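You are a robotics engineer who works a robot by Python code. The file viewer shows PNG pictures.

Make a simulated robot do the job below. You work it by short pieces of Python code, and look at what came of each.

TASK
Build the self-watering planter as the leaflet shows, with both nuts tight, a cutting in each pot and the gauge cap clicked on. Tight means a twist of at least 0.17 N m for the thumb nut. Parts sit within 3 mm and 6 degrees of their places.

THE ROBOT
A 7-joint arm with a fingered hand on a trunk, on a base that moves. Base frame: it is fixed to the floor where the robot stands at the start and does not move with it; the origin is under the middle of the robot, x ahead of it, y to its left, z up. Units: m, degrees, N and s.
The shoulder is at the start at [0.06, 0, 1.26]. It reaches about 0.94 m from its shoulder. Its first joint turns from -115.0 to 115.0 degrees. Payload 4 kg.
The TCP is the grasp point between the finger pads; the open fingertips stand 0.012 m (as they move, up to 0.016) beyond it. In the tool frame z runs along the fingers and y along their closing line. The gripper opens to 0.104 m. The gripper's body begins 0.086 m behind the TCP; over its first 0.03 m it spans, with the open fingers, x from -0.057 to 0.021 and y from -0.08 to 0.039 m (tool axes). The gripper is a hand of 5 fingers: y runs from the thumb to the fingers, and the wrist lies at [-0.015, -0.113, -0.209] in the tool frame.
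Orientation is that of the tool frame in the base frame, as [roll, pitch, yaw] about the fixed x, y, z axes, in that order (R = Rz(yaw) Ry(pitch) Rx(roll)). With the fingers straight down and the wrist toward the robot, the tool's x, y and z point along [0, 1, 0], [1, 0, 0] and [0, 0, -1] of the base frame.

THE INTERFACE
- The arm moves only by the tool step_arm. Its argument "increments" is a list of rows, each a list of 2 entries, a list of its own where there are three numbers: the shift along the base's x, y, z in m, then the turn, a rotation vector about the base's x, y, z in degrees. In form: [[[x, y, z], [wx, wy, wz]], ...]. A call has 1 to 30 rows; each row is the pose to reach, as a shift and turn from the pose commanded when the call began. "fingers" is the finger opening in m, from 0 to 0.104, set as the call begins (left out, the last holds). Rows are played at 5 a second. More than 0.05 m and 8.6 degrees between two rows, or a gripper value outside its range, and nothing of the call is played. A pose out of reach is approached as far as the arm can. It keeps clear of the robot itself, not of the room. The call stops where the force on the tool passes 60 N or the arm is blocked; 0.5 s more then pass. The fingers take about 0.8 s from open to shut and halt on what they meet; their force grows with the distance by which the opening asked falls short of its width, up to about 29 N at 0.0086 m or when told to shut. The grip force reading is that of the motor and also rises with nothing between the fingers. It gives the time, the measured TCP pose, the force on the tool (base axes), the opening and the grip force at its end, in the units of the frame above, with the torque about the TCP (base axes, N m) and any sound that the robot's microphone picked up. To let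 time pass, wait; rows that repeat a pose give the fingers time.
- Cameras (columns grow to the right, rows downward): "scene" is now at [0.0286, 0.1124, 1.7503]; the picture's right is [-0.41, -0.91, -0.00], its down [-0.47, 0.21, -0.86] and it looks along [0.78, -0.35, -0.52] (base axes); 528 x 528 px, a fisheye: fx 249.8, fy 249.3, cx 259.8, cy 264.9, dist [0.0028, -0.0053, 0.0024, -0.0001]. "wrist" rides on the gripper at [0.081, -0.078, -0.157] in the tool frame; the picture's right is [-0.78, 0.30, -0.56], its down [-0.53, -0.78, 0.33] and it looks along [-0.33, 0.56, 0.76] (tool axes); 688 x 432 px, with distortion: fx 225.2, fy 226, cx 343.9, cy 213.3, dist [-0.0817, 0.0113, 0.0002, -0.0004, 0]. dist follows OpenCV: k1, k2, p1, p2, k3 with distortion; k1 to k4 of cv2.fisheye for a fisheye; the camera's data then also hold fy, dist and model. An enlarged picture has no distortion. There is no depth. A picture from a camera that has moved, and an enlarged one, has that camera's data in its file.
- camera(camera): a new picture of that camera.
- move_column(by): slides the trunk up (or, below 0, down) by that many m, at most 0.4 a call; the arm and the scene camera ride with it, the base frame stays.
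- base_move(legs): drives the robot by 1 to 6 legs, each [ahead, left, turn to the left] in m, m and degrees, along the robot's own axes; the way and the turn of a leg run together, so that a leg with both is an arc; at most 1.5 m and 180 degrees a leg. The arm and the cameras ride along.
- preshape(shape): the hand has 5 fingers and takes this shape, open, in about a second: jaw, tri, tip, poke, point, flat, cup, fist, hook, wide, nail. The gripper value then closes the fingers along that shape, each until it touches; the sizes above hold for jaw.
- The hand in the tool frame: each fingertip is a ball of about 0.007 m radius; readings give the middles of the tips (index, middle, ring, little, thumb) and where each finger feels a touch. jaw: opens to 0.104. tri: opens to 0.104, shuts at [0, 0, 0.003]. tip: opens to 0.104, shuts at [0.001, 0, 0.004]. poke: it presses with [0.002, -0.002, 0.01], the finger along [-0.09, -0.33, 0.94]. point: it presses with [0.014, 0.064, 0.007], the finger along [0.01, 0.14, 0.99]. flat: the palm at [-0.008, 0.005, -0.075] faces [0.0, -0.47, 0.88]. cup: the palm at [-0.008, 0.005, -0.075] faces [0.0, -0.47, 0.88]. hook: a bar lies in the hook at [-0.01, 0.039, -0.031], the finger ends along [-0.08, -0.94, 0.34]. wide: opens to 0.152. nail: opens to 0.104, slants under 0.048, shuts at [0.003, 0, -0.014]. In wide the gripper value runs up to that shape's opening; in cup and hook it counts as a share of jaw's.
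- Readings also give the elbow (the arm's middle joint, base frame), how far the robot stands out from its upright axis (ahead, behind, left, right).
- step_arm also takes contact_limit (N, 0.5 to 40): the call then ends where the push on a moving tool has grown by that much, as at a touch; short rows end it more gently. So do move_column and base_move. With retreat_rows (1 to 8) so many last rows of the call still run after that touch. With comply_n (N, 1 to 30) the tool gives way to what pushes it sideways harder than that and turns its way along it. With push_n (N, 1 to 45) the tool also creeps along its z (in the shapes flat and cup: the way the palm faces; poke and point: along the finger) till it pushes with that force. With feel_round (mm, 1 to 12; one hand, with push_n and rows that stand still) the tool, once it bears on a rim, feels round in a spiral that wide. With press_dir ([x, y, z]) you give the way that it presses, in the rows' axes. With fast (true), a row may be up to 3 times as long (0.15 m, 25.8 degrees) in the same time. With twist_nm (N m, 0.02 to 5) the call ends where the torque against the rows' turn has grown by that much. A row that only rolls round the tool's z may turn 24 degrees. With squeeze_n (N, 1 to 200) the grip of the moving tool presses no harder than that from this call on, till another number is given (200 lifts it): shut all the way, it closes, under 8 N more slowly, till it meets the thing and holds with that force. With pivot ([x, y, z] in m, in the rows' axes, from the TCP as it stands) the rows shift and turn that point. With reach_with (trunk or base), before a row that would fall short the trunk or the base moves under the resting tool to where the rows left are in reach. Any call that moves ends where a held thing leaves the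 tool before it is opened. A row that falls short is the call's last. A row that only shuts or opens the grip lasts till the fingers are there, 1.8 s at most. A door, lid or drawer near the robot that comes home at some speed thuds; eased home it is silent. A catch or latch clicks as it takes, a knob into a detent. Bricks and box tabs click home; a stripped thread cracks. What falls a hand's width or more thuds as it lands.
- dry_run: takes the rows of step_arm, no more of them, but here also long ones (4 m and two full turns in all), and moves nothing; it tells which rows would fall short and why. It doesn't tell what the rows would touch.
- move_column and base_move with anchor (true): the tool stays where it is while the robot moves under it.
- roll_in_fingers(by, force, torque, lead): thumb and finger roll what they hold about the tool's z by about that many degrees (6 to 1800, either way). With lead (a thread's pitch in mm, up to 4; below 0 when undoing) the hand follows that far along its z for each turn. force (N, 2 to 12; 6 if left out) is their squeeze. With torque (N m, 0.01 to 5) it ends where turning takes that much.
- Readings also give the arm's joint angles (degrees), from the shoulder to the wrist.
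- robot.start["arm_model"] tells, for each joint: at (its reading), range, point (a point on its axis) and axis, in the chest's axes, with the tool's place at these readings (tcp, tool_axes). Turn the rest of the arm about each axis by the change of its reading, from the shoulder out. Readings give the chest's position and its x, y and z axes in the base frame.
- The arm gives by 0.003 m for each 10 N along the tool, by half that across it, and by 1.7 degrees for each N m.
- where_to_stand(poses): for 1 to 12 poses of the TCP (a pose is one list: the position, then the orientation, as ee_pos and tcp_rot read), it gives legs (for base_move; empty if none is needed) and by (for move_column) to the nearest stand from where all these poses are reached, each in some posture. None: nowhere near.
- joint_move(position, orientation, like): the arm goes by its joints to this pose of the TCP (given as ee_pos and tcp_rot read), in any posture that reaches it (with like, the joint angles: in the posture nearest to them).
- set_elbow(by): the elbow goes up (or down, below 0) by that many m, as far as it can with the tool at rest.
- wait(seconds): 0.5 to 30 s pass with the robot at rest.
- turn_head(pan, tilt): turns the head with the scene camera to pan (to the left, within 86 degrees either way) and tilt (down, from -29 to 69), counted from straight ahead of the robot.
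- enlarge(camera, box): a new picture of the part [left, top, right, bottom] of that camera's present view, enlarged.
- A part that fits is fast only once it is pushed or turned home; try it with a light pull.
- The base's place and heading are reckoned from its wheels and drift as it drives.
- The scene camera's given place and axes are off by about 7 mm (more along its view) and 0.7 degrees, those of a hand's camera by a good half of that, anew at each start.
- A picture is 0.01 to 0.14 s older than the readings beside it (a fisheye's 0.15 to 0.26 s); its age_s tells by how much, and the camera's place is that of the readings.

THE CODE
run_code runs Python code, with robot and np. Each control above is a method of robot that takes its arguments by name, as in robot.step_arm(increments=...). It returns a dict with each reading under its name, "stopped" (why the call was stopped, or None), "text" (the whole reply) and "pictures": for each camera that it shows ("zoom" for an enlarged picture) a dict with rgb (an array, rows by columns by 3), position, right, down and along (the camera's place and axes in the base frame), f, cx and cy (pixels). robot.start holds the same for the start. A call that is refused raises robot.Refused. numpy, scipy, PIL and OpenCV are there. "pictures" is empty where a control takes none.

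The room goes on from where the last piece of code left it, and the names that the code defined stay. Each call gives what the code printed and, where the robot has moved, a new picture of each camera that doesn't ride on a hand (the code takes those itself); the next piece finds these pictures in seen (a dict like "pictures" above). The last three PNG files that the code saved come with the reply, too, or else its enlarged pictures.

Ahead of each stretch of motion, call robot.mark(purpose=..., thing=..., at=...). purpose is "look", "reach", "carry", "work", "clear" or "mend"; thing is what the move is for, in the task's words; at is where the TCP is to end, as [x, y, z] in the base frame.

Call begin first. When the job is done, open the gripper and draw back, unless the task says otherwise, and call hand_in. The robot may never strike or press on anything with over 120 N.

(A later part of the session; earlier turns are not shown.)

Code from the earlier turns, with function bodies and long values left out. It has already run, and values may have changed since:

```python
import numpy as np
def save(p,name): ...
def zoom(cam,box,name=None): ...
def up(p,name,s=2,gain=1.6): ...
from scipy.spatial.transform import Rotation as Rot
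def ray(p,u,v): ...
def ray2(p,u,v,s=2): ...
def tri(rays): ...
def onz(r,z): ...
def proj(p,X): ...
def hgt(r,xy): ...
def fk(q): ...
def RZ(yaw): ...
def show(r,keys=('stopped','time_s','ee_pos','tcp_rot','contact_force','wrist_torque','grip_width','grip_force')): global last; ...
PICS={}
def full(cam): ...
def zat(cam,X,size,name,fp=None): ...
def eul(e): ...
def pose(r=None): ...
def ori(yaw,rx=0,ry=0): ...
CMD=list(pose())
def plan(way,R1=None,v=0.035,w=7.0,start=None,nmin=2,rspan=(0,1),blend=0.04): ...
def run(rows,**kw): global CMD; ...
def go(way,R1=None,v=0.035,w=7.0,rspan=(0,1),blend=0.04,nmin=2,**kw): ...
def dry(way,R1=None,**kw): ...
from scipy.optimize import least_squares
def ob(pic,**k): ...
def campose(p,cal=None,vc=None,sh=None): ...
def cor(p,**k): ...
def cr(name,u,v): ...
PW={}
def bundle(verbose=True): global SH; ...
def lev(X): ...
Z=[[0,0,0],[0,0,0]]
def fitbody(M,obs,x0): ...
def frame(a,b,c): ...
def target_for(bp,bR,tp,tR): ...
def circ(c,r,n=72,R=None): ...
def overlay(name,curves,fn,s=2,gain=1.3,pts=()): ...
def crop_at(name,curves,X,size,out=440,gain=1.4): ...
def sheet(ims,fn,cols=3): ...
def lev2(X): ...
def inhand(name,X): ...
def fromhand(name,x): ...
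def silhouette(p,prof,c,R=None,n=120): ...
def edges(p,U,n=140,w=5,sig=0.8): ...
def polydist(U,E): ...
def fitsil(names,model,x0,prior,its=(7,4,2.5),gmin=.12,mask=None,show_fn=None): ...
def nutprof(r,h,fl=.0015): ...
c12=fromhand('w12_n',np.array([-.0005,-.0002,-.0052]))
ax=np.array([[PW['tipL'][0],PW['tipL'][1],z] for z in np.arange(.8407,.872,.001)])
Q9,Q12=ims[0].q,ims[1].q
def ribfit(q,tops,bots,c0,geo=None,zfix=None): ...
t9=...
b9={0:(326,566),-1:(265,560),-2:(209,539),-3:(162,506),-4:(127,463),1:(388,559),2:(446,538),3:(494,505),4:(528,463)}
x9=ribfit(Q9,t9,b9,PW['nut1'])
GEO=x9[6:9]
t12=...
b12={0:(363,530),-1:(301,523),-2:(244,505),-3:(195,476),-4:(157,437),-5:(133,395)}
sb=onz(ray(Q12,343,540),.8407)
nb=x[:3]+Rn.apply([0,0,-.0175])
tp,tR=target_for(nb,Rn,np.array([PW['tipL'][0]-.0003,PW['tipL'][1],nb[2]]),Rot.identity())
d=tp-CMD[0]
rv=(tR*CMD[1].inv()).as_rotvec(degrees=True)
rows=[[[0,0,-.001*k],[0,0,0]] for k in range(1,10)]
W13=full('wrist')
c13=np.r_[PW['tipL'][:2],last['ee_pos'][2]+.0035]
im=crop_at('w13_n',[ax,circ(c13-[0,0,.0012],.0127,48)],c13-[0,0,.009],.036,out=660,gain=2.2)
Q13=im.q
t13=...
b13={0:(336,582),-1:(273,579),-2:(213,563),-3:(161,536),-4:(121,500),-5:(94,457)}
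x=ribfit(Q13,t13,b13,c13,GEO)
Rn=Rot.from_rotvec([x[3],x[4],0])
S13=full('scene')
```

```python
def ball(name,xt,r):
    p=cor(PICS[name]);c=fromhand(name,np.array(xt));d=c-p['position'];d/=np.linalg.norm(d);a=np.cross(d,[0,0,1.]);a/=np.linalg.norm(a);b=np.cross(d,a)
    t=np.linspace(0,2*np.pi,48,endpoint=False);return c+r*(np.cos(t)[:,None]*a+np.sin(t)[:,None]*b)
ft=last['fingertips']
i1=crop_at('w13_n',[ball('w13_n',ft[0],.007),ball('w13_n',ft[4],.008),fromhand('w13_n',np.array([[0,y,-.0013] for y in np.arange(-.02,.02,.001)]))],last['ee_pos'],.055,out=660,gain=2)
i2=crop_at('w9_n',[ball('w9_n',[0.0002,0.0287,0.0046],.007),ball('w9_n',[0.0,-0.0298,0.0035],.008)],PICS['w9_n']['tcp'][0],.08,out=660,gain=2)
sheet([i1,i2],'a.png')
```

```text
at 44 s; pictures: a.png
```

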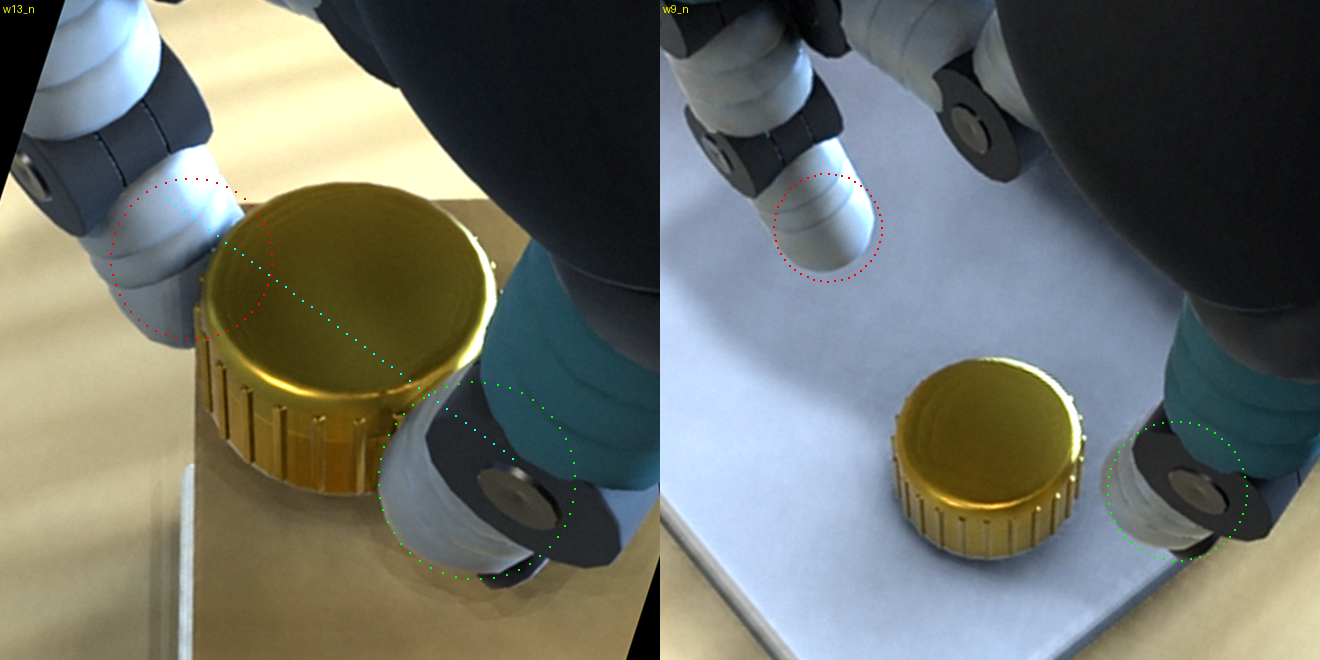

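```python
robot.mark(purpose='work',thing='thumb nut',at=[.7945,.2638,.856])
tp=np.array([.7947,.2636,.8578]);tR=ori(100)
d=tp-CMD[0];rv=(tR*CMD[1].inv()).as_rotvec(degrees=True)
rows=[Z]+[[list(map(float,d*f)),list(map(float,rv*f))] for f in(.2,.6,1)]
run(rows,fingers=0.033,squeeze_n=200)
W14=full('wrist');zat('wrist',PW['tipL']+[0,0,.005],0.06,'w14_n',W14)
c14=np.r_[PW['tipL'][:2],.861]
im=crop_at('w14_n',[ax,circ(c14-[0,0,.0012],.0127,48)],c14-[0,0,.009],.036,out=660,gain=2.2);Q14=im.q;im.save('a.png')
```

```text
time_s: 45.6
ee_pos: [0.7948, 0.2637, 0.8585]
tcp_rot: [180.0, 0.3, 99.9]
contact_force: [-0.2, -0.8, -0.5]
wrist_torque: [0.01, 0.02, 0.01]
grip_width: 0.0325
grip_force: 0.0
shape: tip
fingertips: [[-0.0005, 0.0236, 0.0034], [-0.008, -0.0048, -0.0478], [-0.025, -0.007, -0.0554], [-0.0362, -0.0082, -0.0622], [-0.0004, -0.0254, 0.003]]
joint angles: [-33.7, 67.4, -16.7, 70.2, 14.7, 8.3, 8.1]
elbow: [0.4373, 0.1794, 1.3133]
joints allow a turn about the tool's z of: [80.0, -90.0]
trunk travel left (down, up): [-0.76, 0.23]
robot x, y, heading: [0.1083, 0.0011, -0.1]
stands out: [0.731, 0.276, 0.295, 0.276]
chest position: [0.1124, 0.0028, 1.1795]
chest axes: [[1.0, -0.001, -0.002], [0.001, 1.0, -0.0016], [0.002, 0.0016, 1.0]]
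head pan, tilt: [-23.9, 31.1]
cmd-meas [-0.1 -0.1 -0.7] [0.2955 0.0518 0.1   ]
at 46 s; pictures: scene, a.png
```

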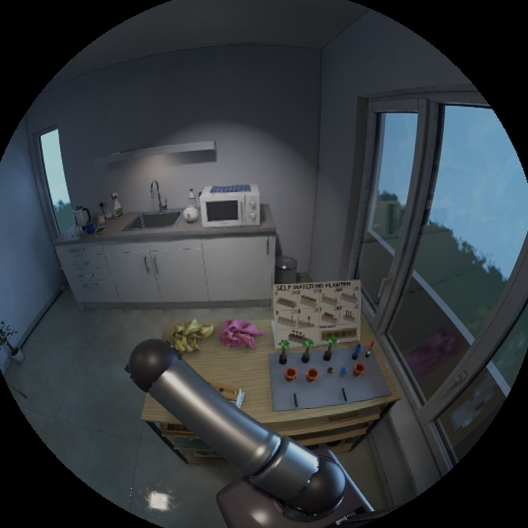

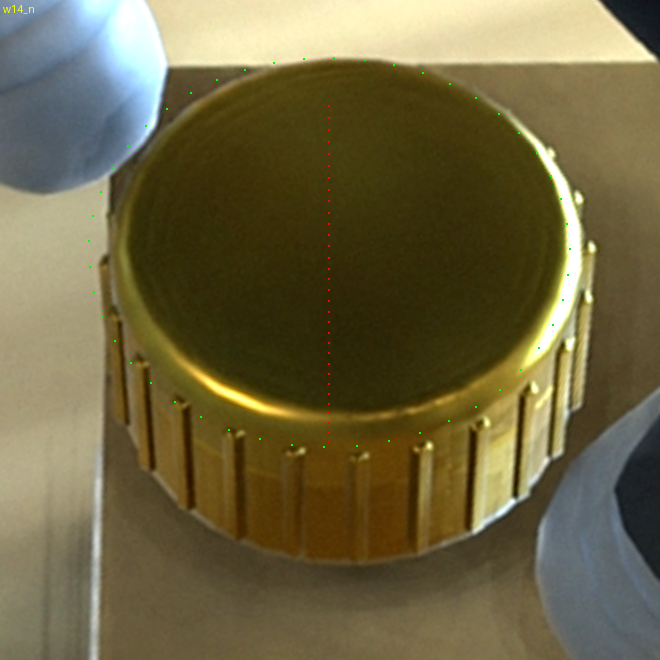

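```python
robot.mark(purpose='work',thing='thumb nut',at=[.7947,.2636,.855])
r=robot.roll_in_fingers(by=1440,force=6,torque=0.24,lead=1.0);show(r);CMD=list(pose())
W15=full('wrist');zat('wrist',PW['tipL']+[0,0,.005],0.06,'w15_n',W15)
im=crop_at('w15_n',[ax,circ(c14-[0,0,.0012],.0127,48)],c14-[0,0,.009],.036,out=660,gain=2.2);Q15=im.q;im.save('a.png')
```

```text
time_s: 107.2
ee_pos: [0.7955, 0.2632, 0.8538]
tcp_rot: [180.0, 0.3, 99.9]
contact_force: [-0.9, 0.6, 0.2]
mean force: [0.1, -0.37, -0.07]
wrist_torque: [-0.01, 0.05, 0.01]
grip_width: 0.032
grip_force: 0.1
shape: tip
fingertips: [[0.0011, 0.021, 0.0046], [-0.009, -0.0033, -0.051], [-0.025, -0.0068, -0.0584], [-0.037, -0.0077, -0.065], [-0.0004, -0.0246, 0.0035]]
joint angles: [-33.6, 67.9, -16.6, 70.0, 14.7, 8.0, 8.1]
elbow: [0.4401, 0.1764, 1.3109]
trunk travel left (down, up): [-0.76, 0.23]
robot x, y, heading: [0.1083, 0.0012, -0.0]
stands out: [0.73, 0.276, 0.295, 0.276]
chest position: [0.1124, 0.003, 1.1795]
chest axes: [[1.0, -0.0008, -0.002], [0.0008, 1.0, -0.0017], [0.002, 0.0017, 1.0]]
head pan, tilt: [-23.9, 31.1]
fingers rolled: 1224.0
strokes: 30
at 107 s; pictures: scene, a.png
```

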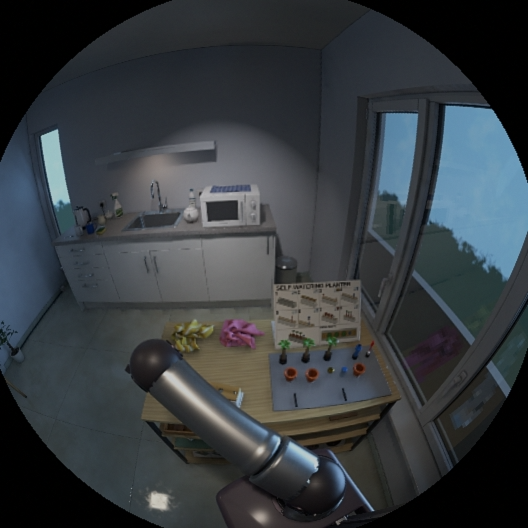

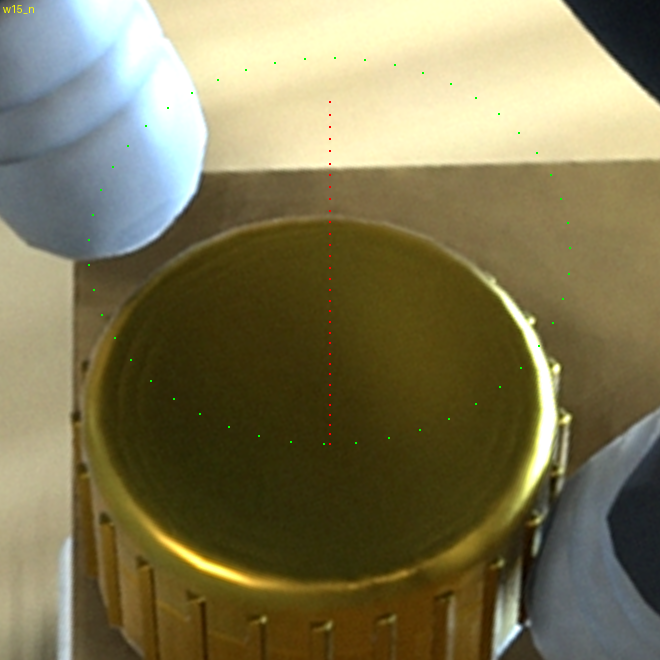

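```python
up(PICS['w15_n'],'a.png',2,1.7)
up(zat('wrist',[.74,.20,.82],0.2,'w15_w',W15),'b.png',2,1.4)
S15=full('scene');up(zat('scene',PW['studR']+[0.0,0.0,0],0.15,'s15_R',S15),'c.png',2,1.3)
```

```text
at 107 s; pictures: a.png, b.png, c.png
```

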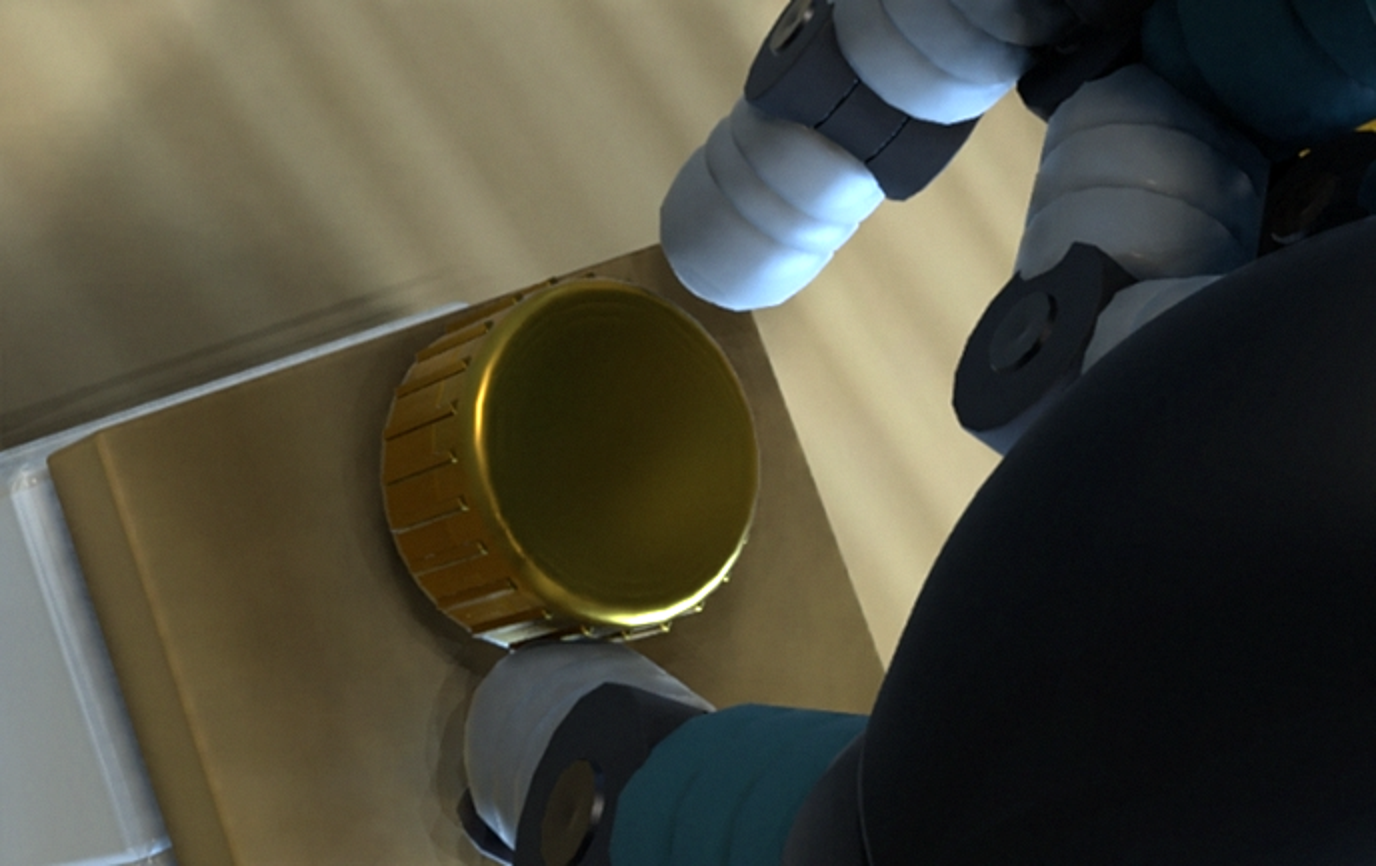

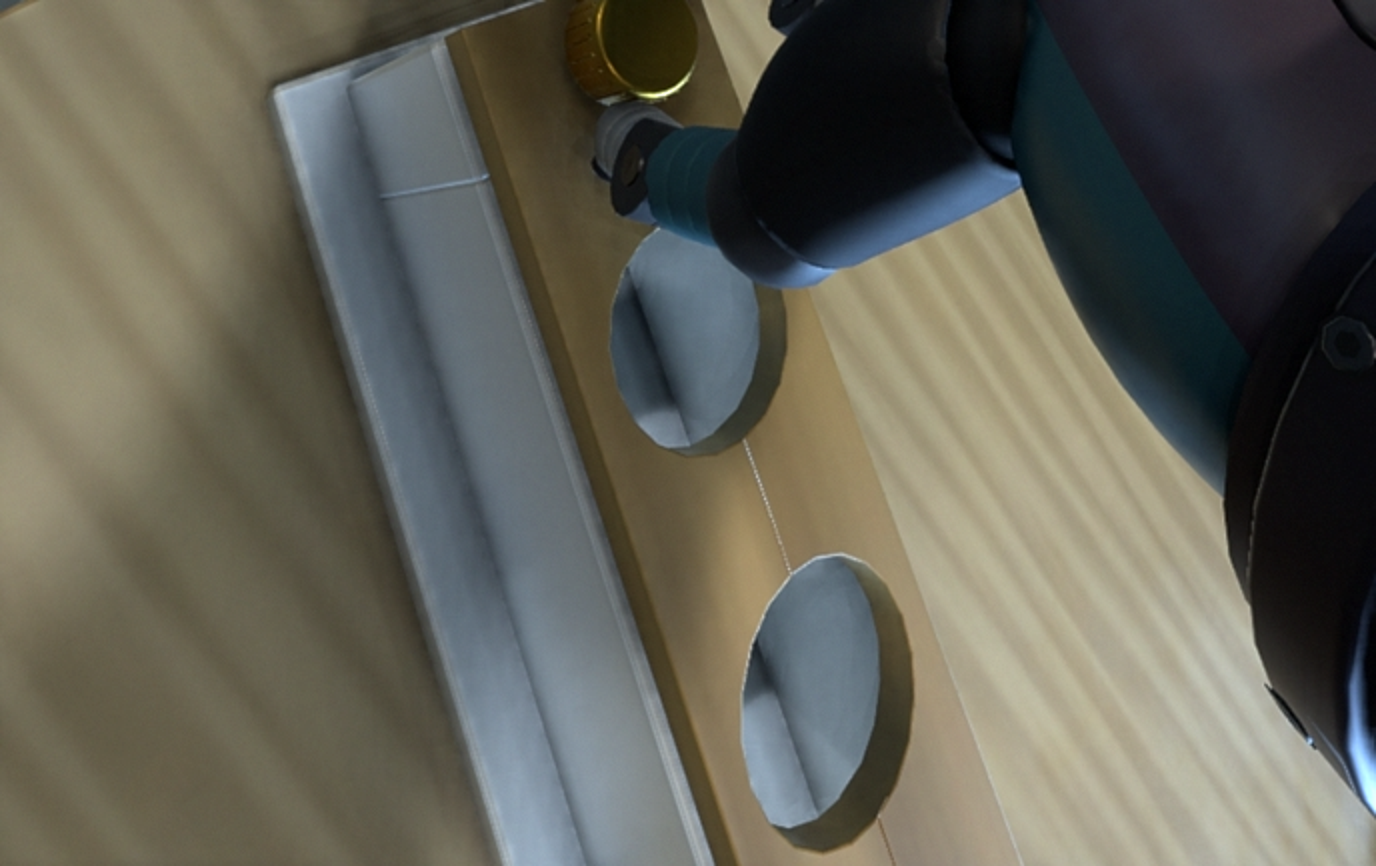

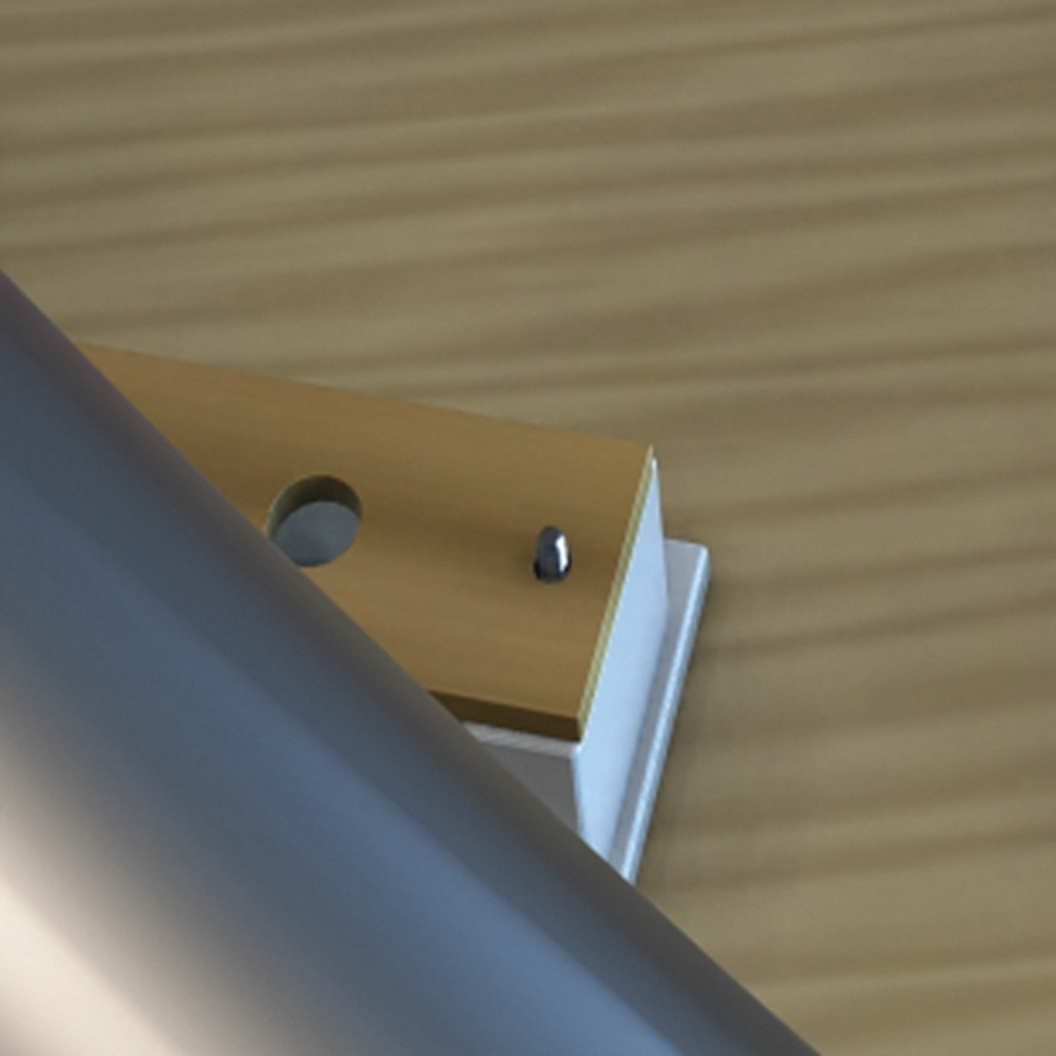

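```python
ZD=0.8407
print('D_nl',(onz(cr('w15_n',97,434),ZD)-PW['D_nl'])*1e3)
print('D_nr',(onz(cr('s15_R',579,718),ZD)-PW['D_nr'])*1e3,'D_fr',(onz(cr('s15_R',651,444),ZD)-PW['D_fr'])*1e3,'gh',(onz(cr('s15_R',314,520),ZD)-PW['D_gh'])*1e3)
a=onz(cr('w15_w',745,440),ZD);b=onz(cr('w15_w',892,865),ZD);print('dir',np.degrees(np.arctan2(*(a-b)[[1,0]])))
c15=np.r_[PW['tipL'][:2]+[-.005,.005],.858]
i0=crop_at('w14_n',[],c14-[0,0,.009],.036,out=660,gain=2.2);Q14=i0.q
im=crop_at('w15_n',[],c15-[0,0,.009],.036,out=660,gain=2.2);Q15=im.q;sheet([i0,im],'a.png')
up(PICS['w14_n'],'b.png',2,1.7)
```

```text
D_nl [-7.0543  5.1843  0.0646]
D_nr [ 0.0584  1.0865 -0.0527] D_fr [ 1.1633  1.7883 -0.002 ] gh [-0.3429  2.092  -0.0041]
dir 55.40945362310881
at 107 s; pictures: a.png, b.png
```

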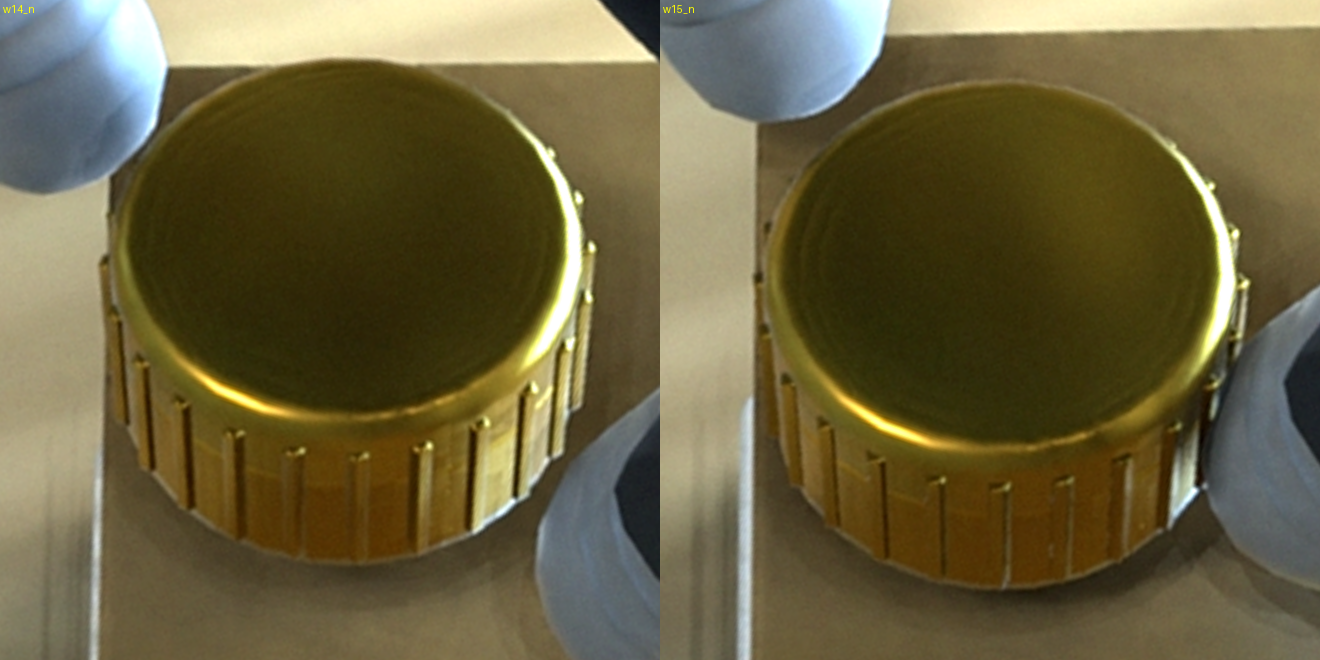

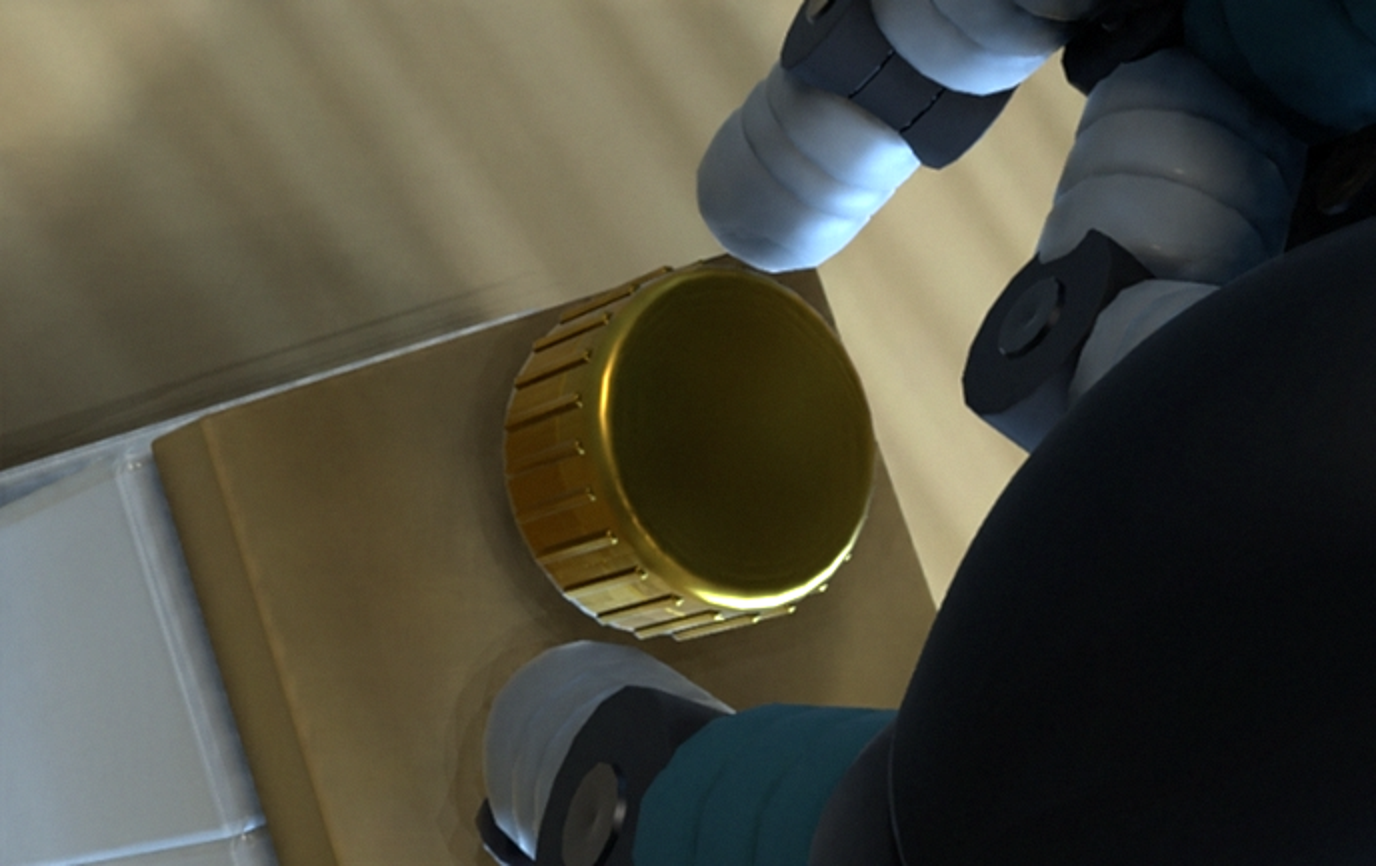

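```python
t14={0:(358,458),-1:(294,452),-2:(233,434),-3:(180,403),-4:(139,362),-5:(113,314),-6:(104,262),1:(423,447),2:(482,424),3:(532,388),4:(568,344),5:(588,296),6:(592,247),7:(579,197)}
b14={0:(358,561),-1:(296,556),-2:(237,538),-3:(186,508),-4:(146,469),-5:(122,423),1:(420,552),2:(477,530),3:(524,496),4:(558,455)}
x14=ribfit(Q14,t14,b14,c14,GEO);print(x14[:3],np.degrees(x14[3:5]))
t15={0:(340,488),-1:(276,481),-2:(215,459),-3:(164,424),-4:(126,380),-5:(104,330),-6:(98,277),1:(404,481),2:(464,461),3:(516,429),4:(554,385),5:(576,335),6:(583,282),7:(574,231)}
b15={0:(340,586),-1:(279,579),-2:(221,559),-3:(172,526),-4:(136,484),1:(403,579),2:(460,560),3:(510,528)}
x15=ribfit(Q15,t15,b15,c15,GEO);print(x15[:3],np.degrees(x15[3:5]),inhand('w15_n',x15[:3])*1e3)
d14=onz(cr('w14_n',202,419),ZD);d15=onz(cr('w15_n',97,434),ZD)
for xx,dd,t in((x14,d14,54.5),(x15,d15,56.0)):
    Rz=Rot.from_euler('z',t,degrees=True);print(Rz.inv().apply(xx[:3]-dd)*1e3)
print(Rot.from_euler('z',54.5,degrees=True).inv().apply(PW['tipL']-PW['D_nl'])*1e3)
```

```text
rms px 1.1195966096087804 sd [0.1084 0.0825 0.2046] [0.1522 0.1615]
[0.7931 0.2636 0.8621] [-0.1448 -0.0083]
rms px 0.9345464713640118 sd [0.1084 0.0799 0.2178] [0.1721 0.1817]
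[0.7878 0.2691 0.8578] [-0.3049 -0.0137] [ 7.144  -6.538  -4.0441]
[-13.6642 -28.6961  21.4333]
[-13.7218 -28.8216  17.1066]
[-13.3798 -29.2629   9.2529]
at 107 s; pictures: none, as the robot has not moved
```

```python
tR=ori(100);tp=np.r_[x15[:2],.8555]-tR.apply([0.0,-.0012,0])
robot.mark(purpose='work',thing='thumb nut',at=[float(v) for v in tp])
go([tp],tR,v=.004,nmin=3)
W16=full('wrist');zat('wrist',x15[:3]-[0,0,.005],0.06,'w16_n',W16)
c=onz(cr('w16_n',688,433),.8578)
i0=crop_at('w16_n',[circ(x15[:3]-[0,0,.0012],.0127,48)],x15[:3]-[0,0,.009],.045,out=660,gain=2.2)
print(inhand('w16_n',x15[:3])*1e3);i0.save('a.png')
```

```text
time_s: 108.3
ee_pos: [0.7902, 0.2681, 0.8564]
tcp_rot: [179.6, -0.1, 100.4]
contact_force: [-0.2, -0.1, -0.4]
wrist_torque: [0.01, 0.03, 0.02]
grip_width: 0.0326
grip_force: 0.0
shape: tip
fingertips: [[0.0011, 0.0221, 0.0039], [-0.0095, -0.0039, -0.0473], [-0.0258, -0.0073, -0.0564], [-0.0364, -0.008, -0.0618], [0.0001, -0.0232, 0.0029]]
joint angles: [-34.1, 67.1, -16.1, 71.3, 14.7, 7.1, 8.0]
elbow: [0.4373, 0.1782, 1.3152]
joints allow a turn about the tool's z of: [80.0, -90.0]
trunk travel left (down, up): [-0.76, 0.23]
robot x, y, heading: [0.1083, 0.0011, -0.1]
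stands out: [0.725, 0.276, 0.3, 0.276]
chest position: [0.1124, 0.0029, 1.1795]
chest axes: [[1.0, -0.0011, -0.0019], [0.0011, 1.0, -0.0017], [0.0019, 0.0017, 1.0]]
head pan, tilt: [-23.9, 31.1]
cmd-meas [-1.1908  1.2427 -0.9   ] [-0.1693  0.376  -0.3996]
[ 1.4481 -2.137  -1.419 ]
at 108 s; pictures: scene, a.png
```

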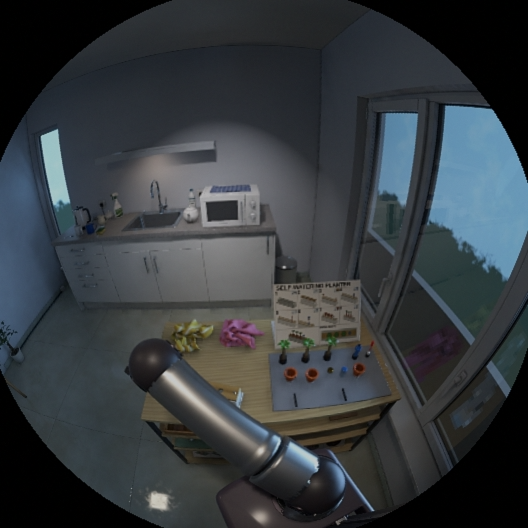

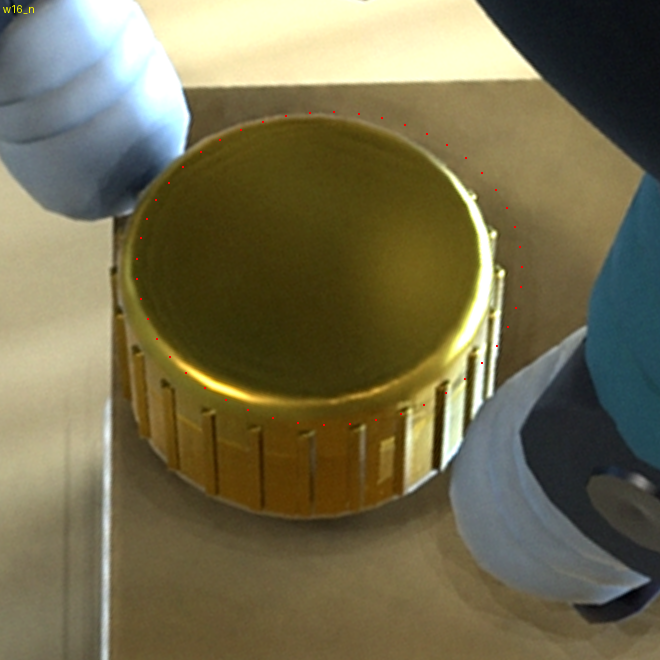

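```python
def nut_inhand(pic,ztop,guess,draw=True):
    """nut's top centre from its outline, height taken as known"""
    x,sd=fitsil([pic],lambda x:(nutprof(.0127,.0117),np.r_[x[:2],ztop],None),guess[:2],np.array([.003,.003]),its=(14,7,3),show_fn='n.png' if draw else None)
    c=np.r_[x,ztop];return c,inhand(pic,c)
c,h=nut_inhand('w16_n',.8578,x15[:2]+[.0005,.0013]);print(c,h*1e3)
d=eul(last['tcp_rot']).apply([h[0]-.0003,0,0])-(CMD[0]-pose()[0])*[.5,.5,0];print(d*1e3)
d=[float(d[0]),float(d[1]),0.]
run([[d,[0,0,0]],[d,[0,0,0]]])
W17=full('wrist');zat('wrist',x15[:3]-[0,0,.005],0.06,'w17_n',W17)
c,h=nut_inhand('w17_n',.8578,c);print(c,h*1e3)
```

```text
[0.7883 0.271  0.8578] [ 3.1637 -1.3206 -1.4037]
[0.0785 2.1953 0.005 ]
time_s: 109.0
ee_pos: [0.7881, 0.2715, 0.8564]
tcp_rot: [179.7, -0.1, 100.4]
contact_force: [0.1, -0.6, 0.4]
wrist_torque: [-0.02, 0.01, -0.01]
grip_width: 0.0326
grip_force: 0.1
shape: tip
fingertips: [[0.0011, 0.0221, 0.0039], [-0.0095, -0.0039, -0.0473], [-0.0258, -0.0073, -0.0564], [-0.0364, -0.008, -0.0618], [0.0001, -0.0232, 0.0029]]
joint angles: [-34.4, 67.3, -16.3, 71.0, 14.8, 7.4, 8.3]
elbow: [0.4376, 0.184, 1.3157]
joints allow a turn about the tool's z of: [80.0, -90.0]
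trunk travel left (down, up): [-0.76, 0.23]
robot x, y, heading: [0.1083, 0.0011, -0.1]
stands out: [0.725, 0.276, 0.303, 0.276]
chest position: [0.1124, 0.0029, 1.1795]
chest axes: [[1.0, -0.001, -0.002], [0.001, 1.0, -0.0017], [0.002, 0.0017, 1.0]]
head pan, tilt: [-23.9, 31.1]
cmd-meas [ 0.9877  0.038  -0.9   ] [-0.1515  0.2776 -0.3997]
[0.7898 0.2706 0.8578] [-1.1481  1.4856 -1.3942]
at 109 s; pictures: scene, n.png
```

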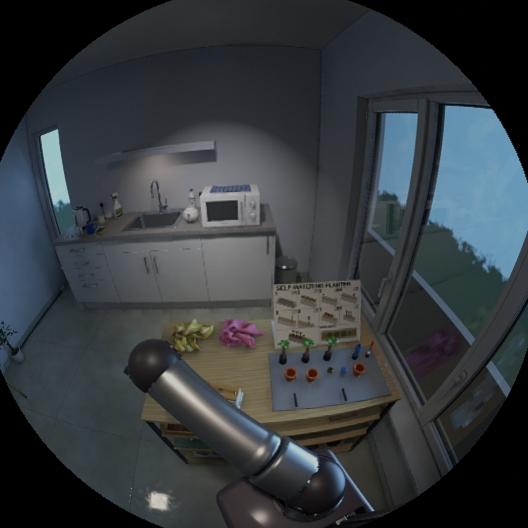

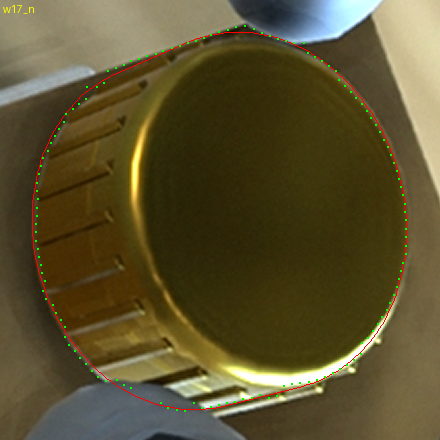

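```python
robot.mark(purpose='work',thing='thumb nut',at=[.789,.271,.855])
r=robot.roll_in_fingers(by=360,force=7,torque=0.24,lead=1.0);show(r);CMD=list(pose())
W18=full('wrist');zat('wrist',x15[:3]-[0,0,.005],0.06,'w18_n',W18)
up(PICS['w18_n'],'a.png',2,1.7)
```

```text
time_s: 131.6
ee_pos: [0.7889, 0.2706, 0.8546]
tcp_rot: [179.7, -0.1, 100.4]
contact_force: [0.7, -0.7, 0.0]
mean force: [0.46, 0.21, 0.12]
wrist_torque: [0.02, 0.01, 0.02]
grip_width: 0.0279
grip_force: 0.1
shape: tip
fingertips: [[0.0055, 0.0201, 0.0037], [-0.0083, -0.0044, -0.0493], [-0.0238, -0.006, -0.0582], [-0.0361, -0.0072, -0.0644], [-0.0058, -0.0213, 0.0037]]
joint angles: [-34.4, 67.4, -16.3, 71.0, 14.8, 7.2, 8.3]
elbow: [0.4346, 0.183, 1.3137]
trunk travel left (down, up): [-0.76, 0.23]
robot x, y, heading: [0.1083, 0.0011, -0.1]
stands out: [0.724, 0.276, 0.302, 0.276]
chest position: [0.1124, 0.0029, 1.1795]
chest axes: [[1.0, -0.0011, -0.002], [0.0011, 1.0, -0.0017], [0.002, 0.0017, 1.0]]
head pan, tilt: [-23.9, 31.1]
fingers rolled: 359.0
strokes: 10
at 132 s; pictures: scene, a.png
```

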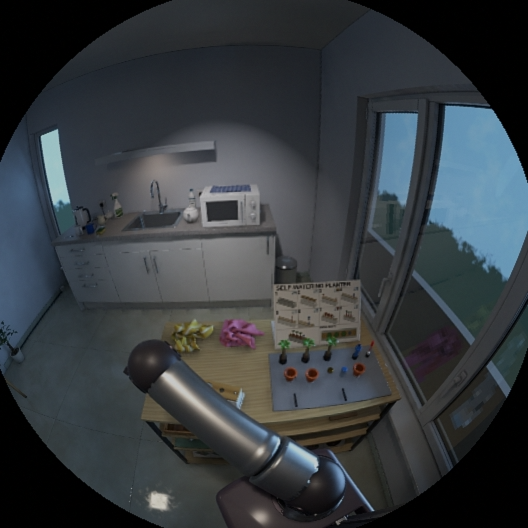

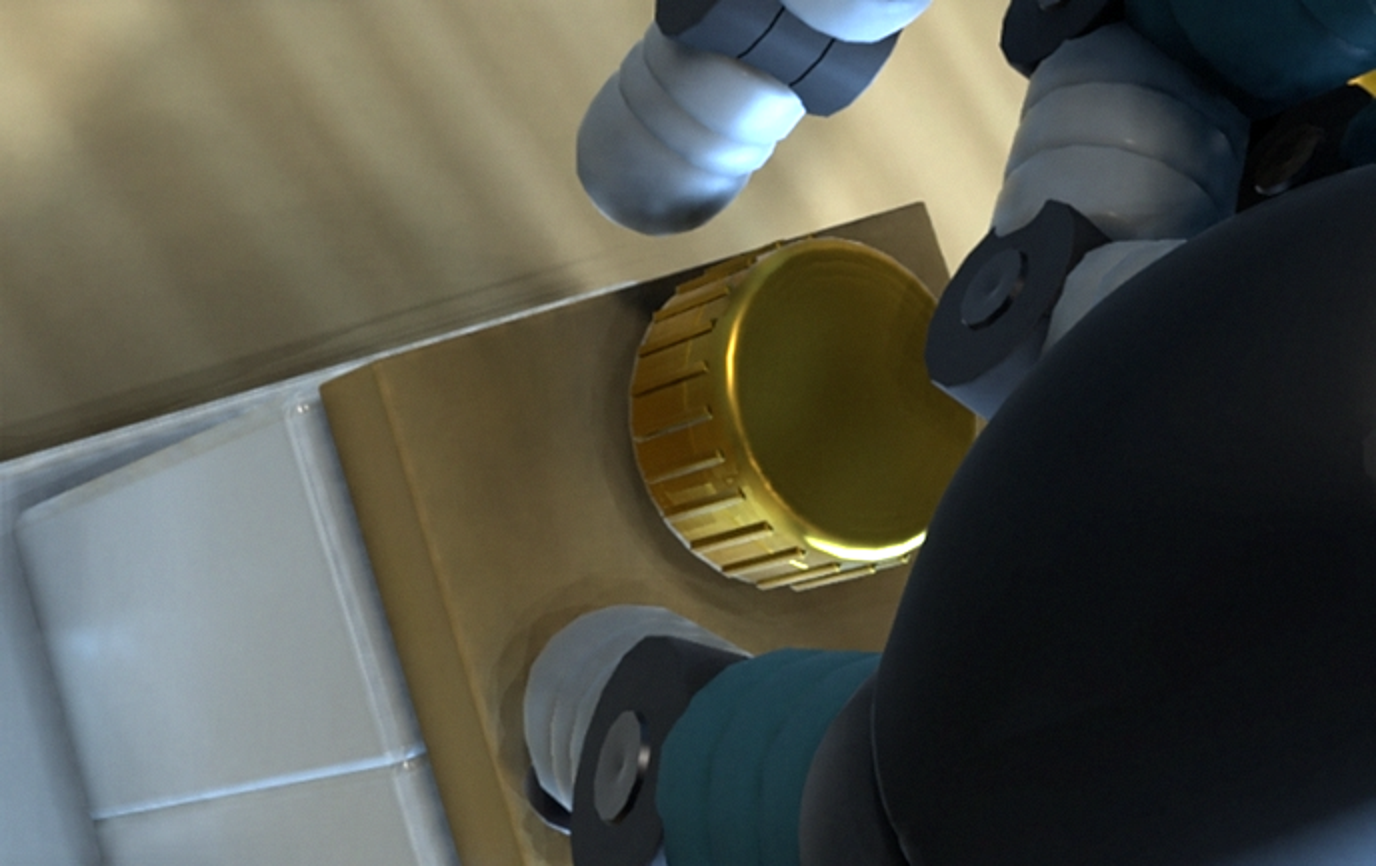

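```python
S18=full('scene');up(zat('scene',PW['studR']+[0.0,0.0,0],0.15,'s18_R',S18),'c.png',2,1.3)
up(zat('wrist',[.74,.20,.82],0.2,'w18_w',W18),'b.png',2,1.4)
c18=onz(cr('w18_n',858,398),.8578);print(c18,inhand('w18_n',c18)*1e3)
im=crop_at('w18_n',[],c18-[0,0,.009],.036,out=660,gain=2.2);Q18=im.q;im.save('a.png')
```

```text
[0.7966 0.2603 0.8578] [-11.5137   5.7404  -3.1901]
at 132 s; pictures: c.png, b.png, a.png
```

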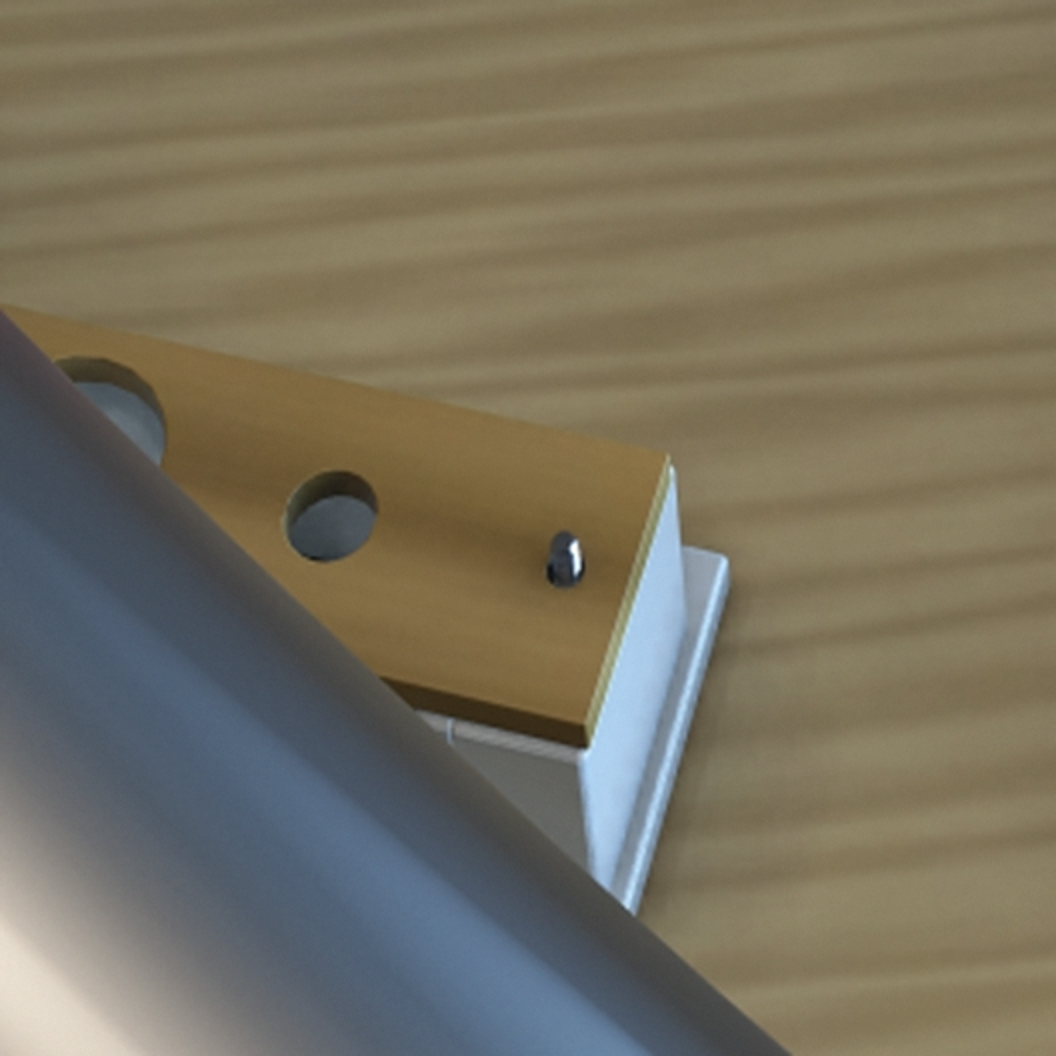

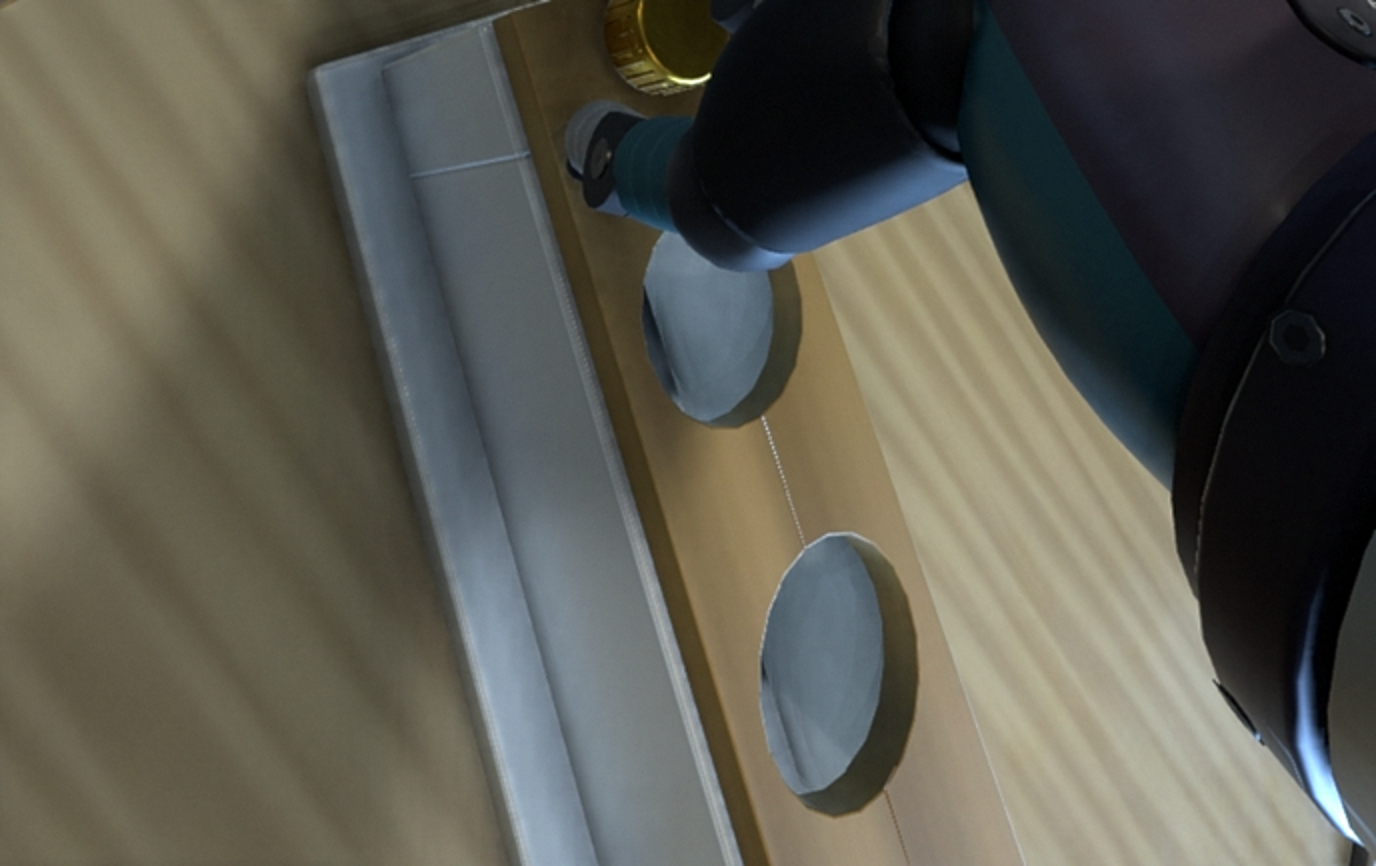

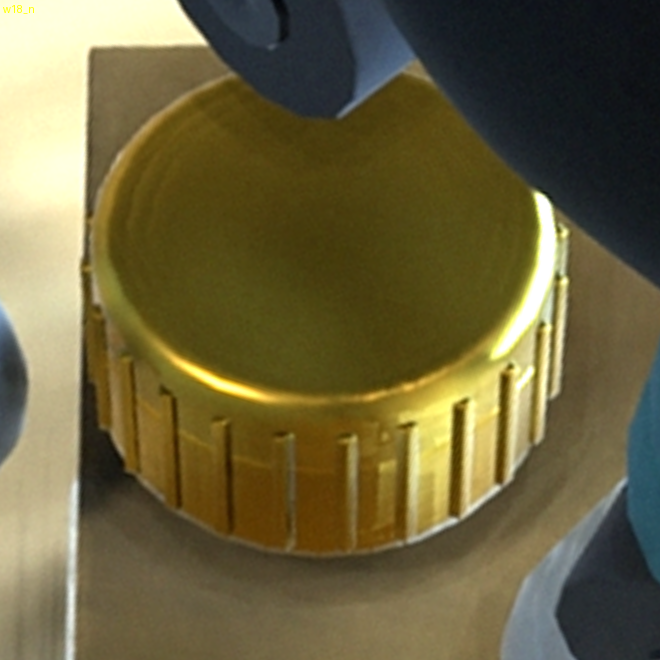

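```python
t18={0:(346,440),-1:(282,438),-2:(221,423),-3:(166,396),-4:(123,360),-5:(96,316),-6:(86,268),1:(408,428),2:(464,403),3:(511,368),4:(544,326),5:(562,280),6:(564,232)}
b18={0:(347,549),-1:(286,548),-2:(226,533),-3:(173,507),-4:(131,470),-5:(105,428),1:(407,540),2:(462,516),3:(506,482),4:(538,441)}
x18=ribfit(Q18,t18,b18,c18,GEO);print(x18[:3],np.degrees(x18[3:5]),inhand('w18_n',x18[:3])*1e3)
d18=onz(cr('w18_n',370,364),ZD);f18=onz(cr('w18_n',922,202),ZD);print(d18-PW['D_nl'],np.linalg.norm(d18-f18))
r18=onz(cr('s18_R',585,725),ZD);print(r18-PW['D_nr']);t=np.degrees(np.arctan2(*(d18-r18)[[1,0]]));print(t)
print(Rot.from_euler('z',t,degrees=True).inv().apply(x18[:3]-d18)*1e3)
for nm,xx,q,t in(('14',x14,Q14,54.5),('15',x15,Q15,56.1),('18',x18,Q18,t)): print(nm,(np.degrees(np.arctan2(-q['along'][1],-q['along'][0])+xx[5])-t)%15)
```

```text
rms px 1.4983362094760093 sd [0.1321 0.1029 0.2254] [0.1581 0.1675]
[0.7973 0.2602 0.8564] [-0.7476 -0.3282] [-11.7417   6.3516  -1.8107]
[ 0.0025 -0.0024  0.0001] 0.05762483995330188
[-0.0016  0.0003 -0.0001]
53.73661489968799
[-13.7143 -30.0698  15.7234]
14 1.5764696342315574
15 12.651263518481016
18 3.7064309317800053
at 132 s; pictures: none, as the robot has not moved
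```

```python
cn=np.array([.7965,.2609,.8578])
tR=ori(100);tp=np.r_[cn[:2],.8558]-tR.apply([0.0003,-.0008,0])
robot.mark(purpose='mend',thing='thumb nut',at=[float(v) for v in tp])
rows=plan([tp],tR,v=.004,nmin=4);rows+=[rows[-1]]*2
run(rows,fingers=0.036)
W19=full('wrist');zat('wrist',cn-[0,0,.005],0.06,'w19_n',W19)
c,h=nut_inhand('w19_n',.8578,cn);print(c,h*1e3)
```

```text
time_s: 133.2
ee_pos: [0.7968, 0.262, 0.8561]
tcp_rot: [-179.8, -0.4, 100.0]
contact_force: [0.2, -0.2, 0.2]
mean force: [-0.33, -0.05, -0.36]
wrist_torque: [-0.03, 0.02, 0.01]
grip_width: 0.0351
grip_force: 0.1
shape: tip
fingertips: [[0.0002, 0.0249, 0.0046], [-0.0091, -0.0028, -0.0467], [-0.0248, -0.0066, -0.0568], [-0.0363, -0.0082, -0.0617], [-0.001, -0.0261, 0.003]]
joint angles: [-32.5, 67.6, -15.5, 69.7, 14.5, 8.4, 7.6]
elbow: [0.4432, 0.1738, 1.3137]
joints allow a turn about the tool's z of: [80.0, -90.0]
trunk travel left (down, up): [-0.76, 0.23]
robot x, y, heading: [0.1083, 0.0011, -0.1]
stands out: [0.735, 0.276, 0.293, 0.276]
chest position: [0.1124, 0.0029, 1.1795]
chest axes: [[1.0, -0.001, -0.002], [0.001, 1.0, -0.0017], [0.002, 0.0017, 1.0]]
head pan, tilt: [-23.9, 31.1]
cmd-meas [ 0.5399 -1.2565 -0.3   ] [-0.3592 -0.2664 -0.0007]
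[0.7964 0.26   0.8578] [-1.9295 -0.7784 -1.7108]
at 133 s; pictures: scene, n.png
```

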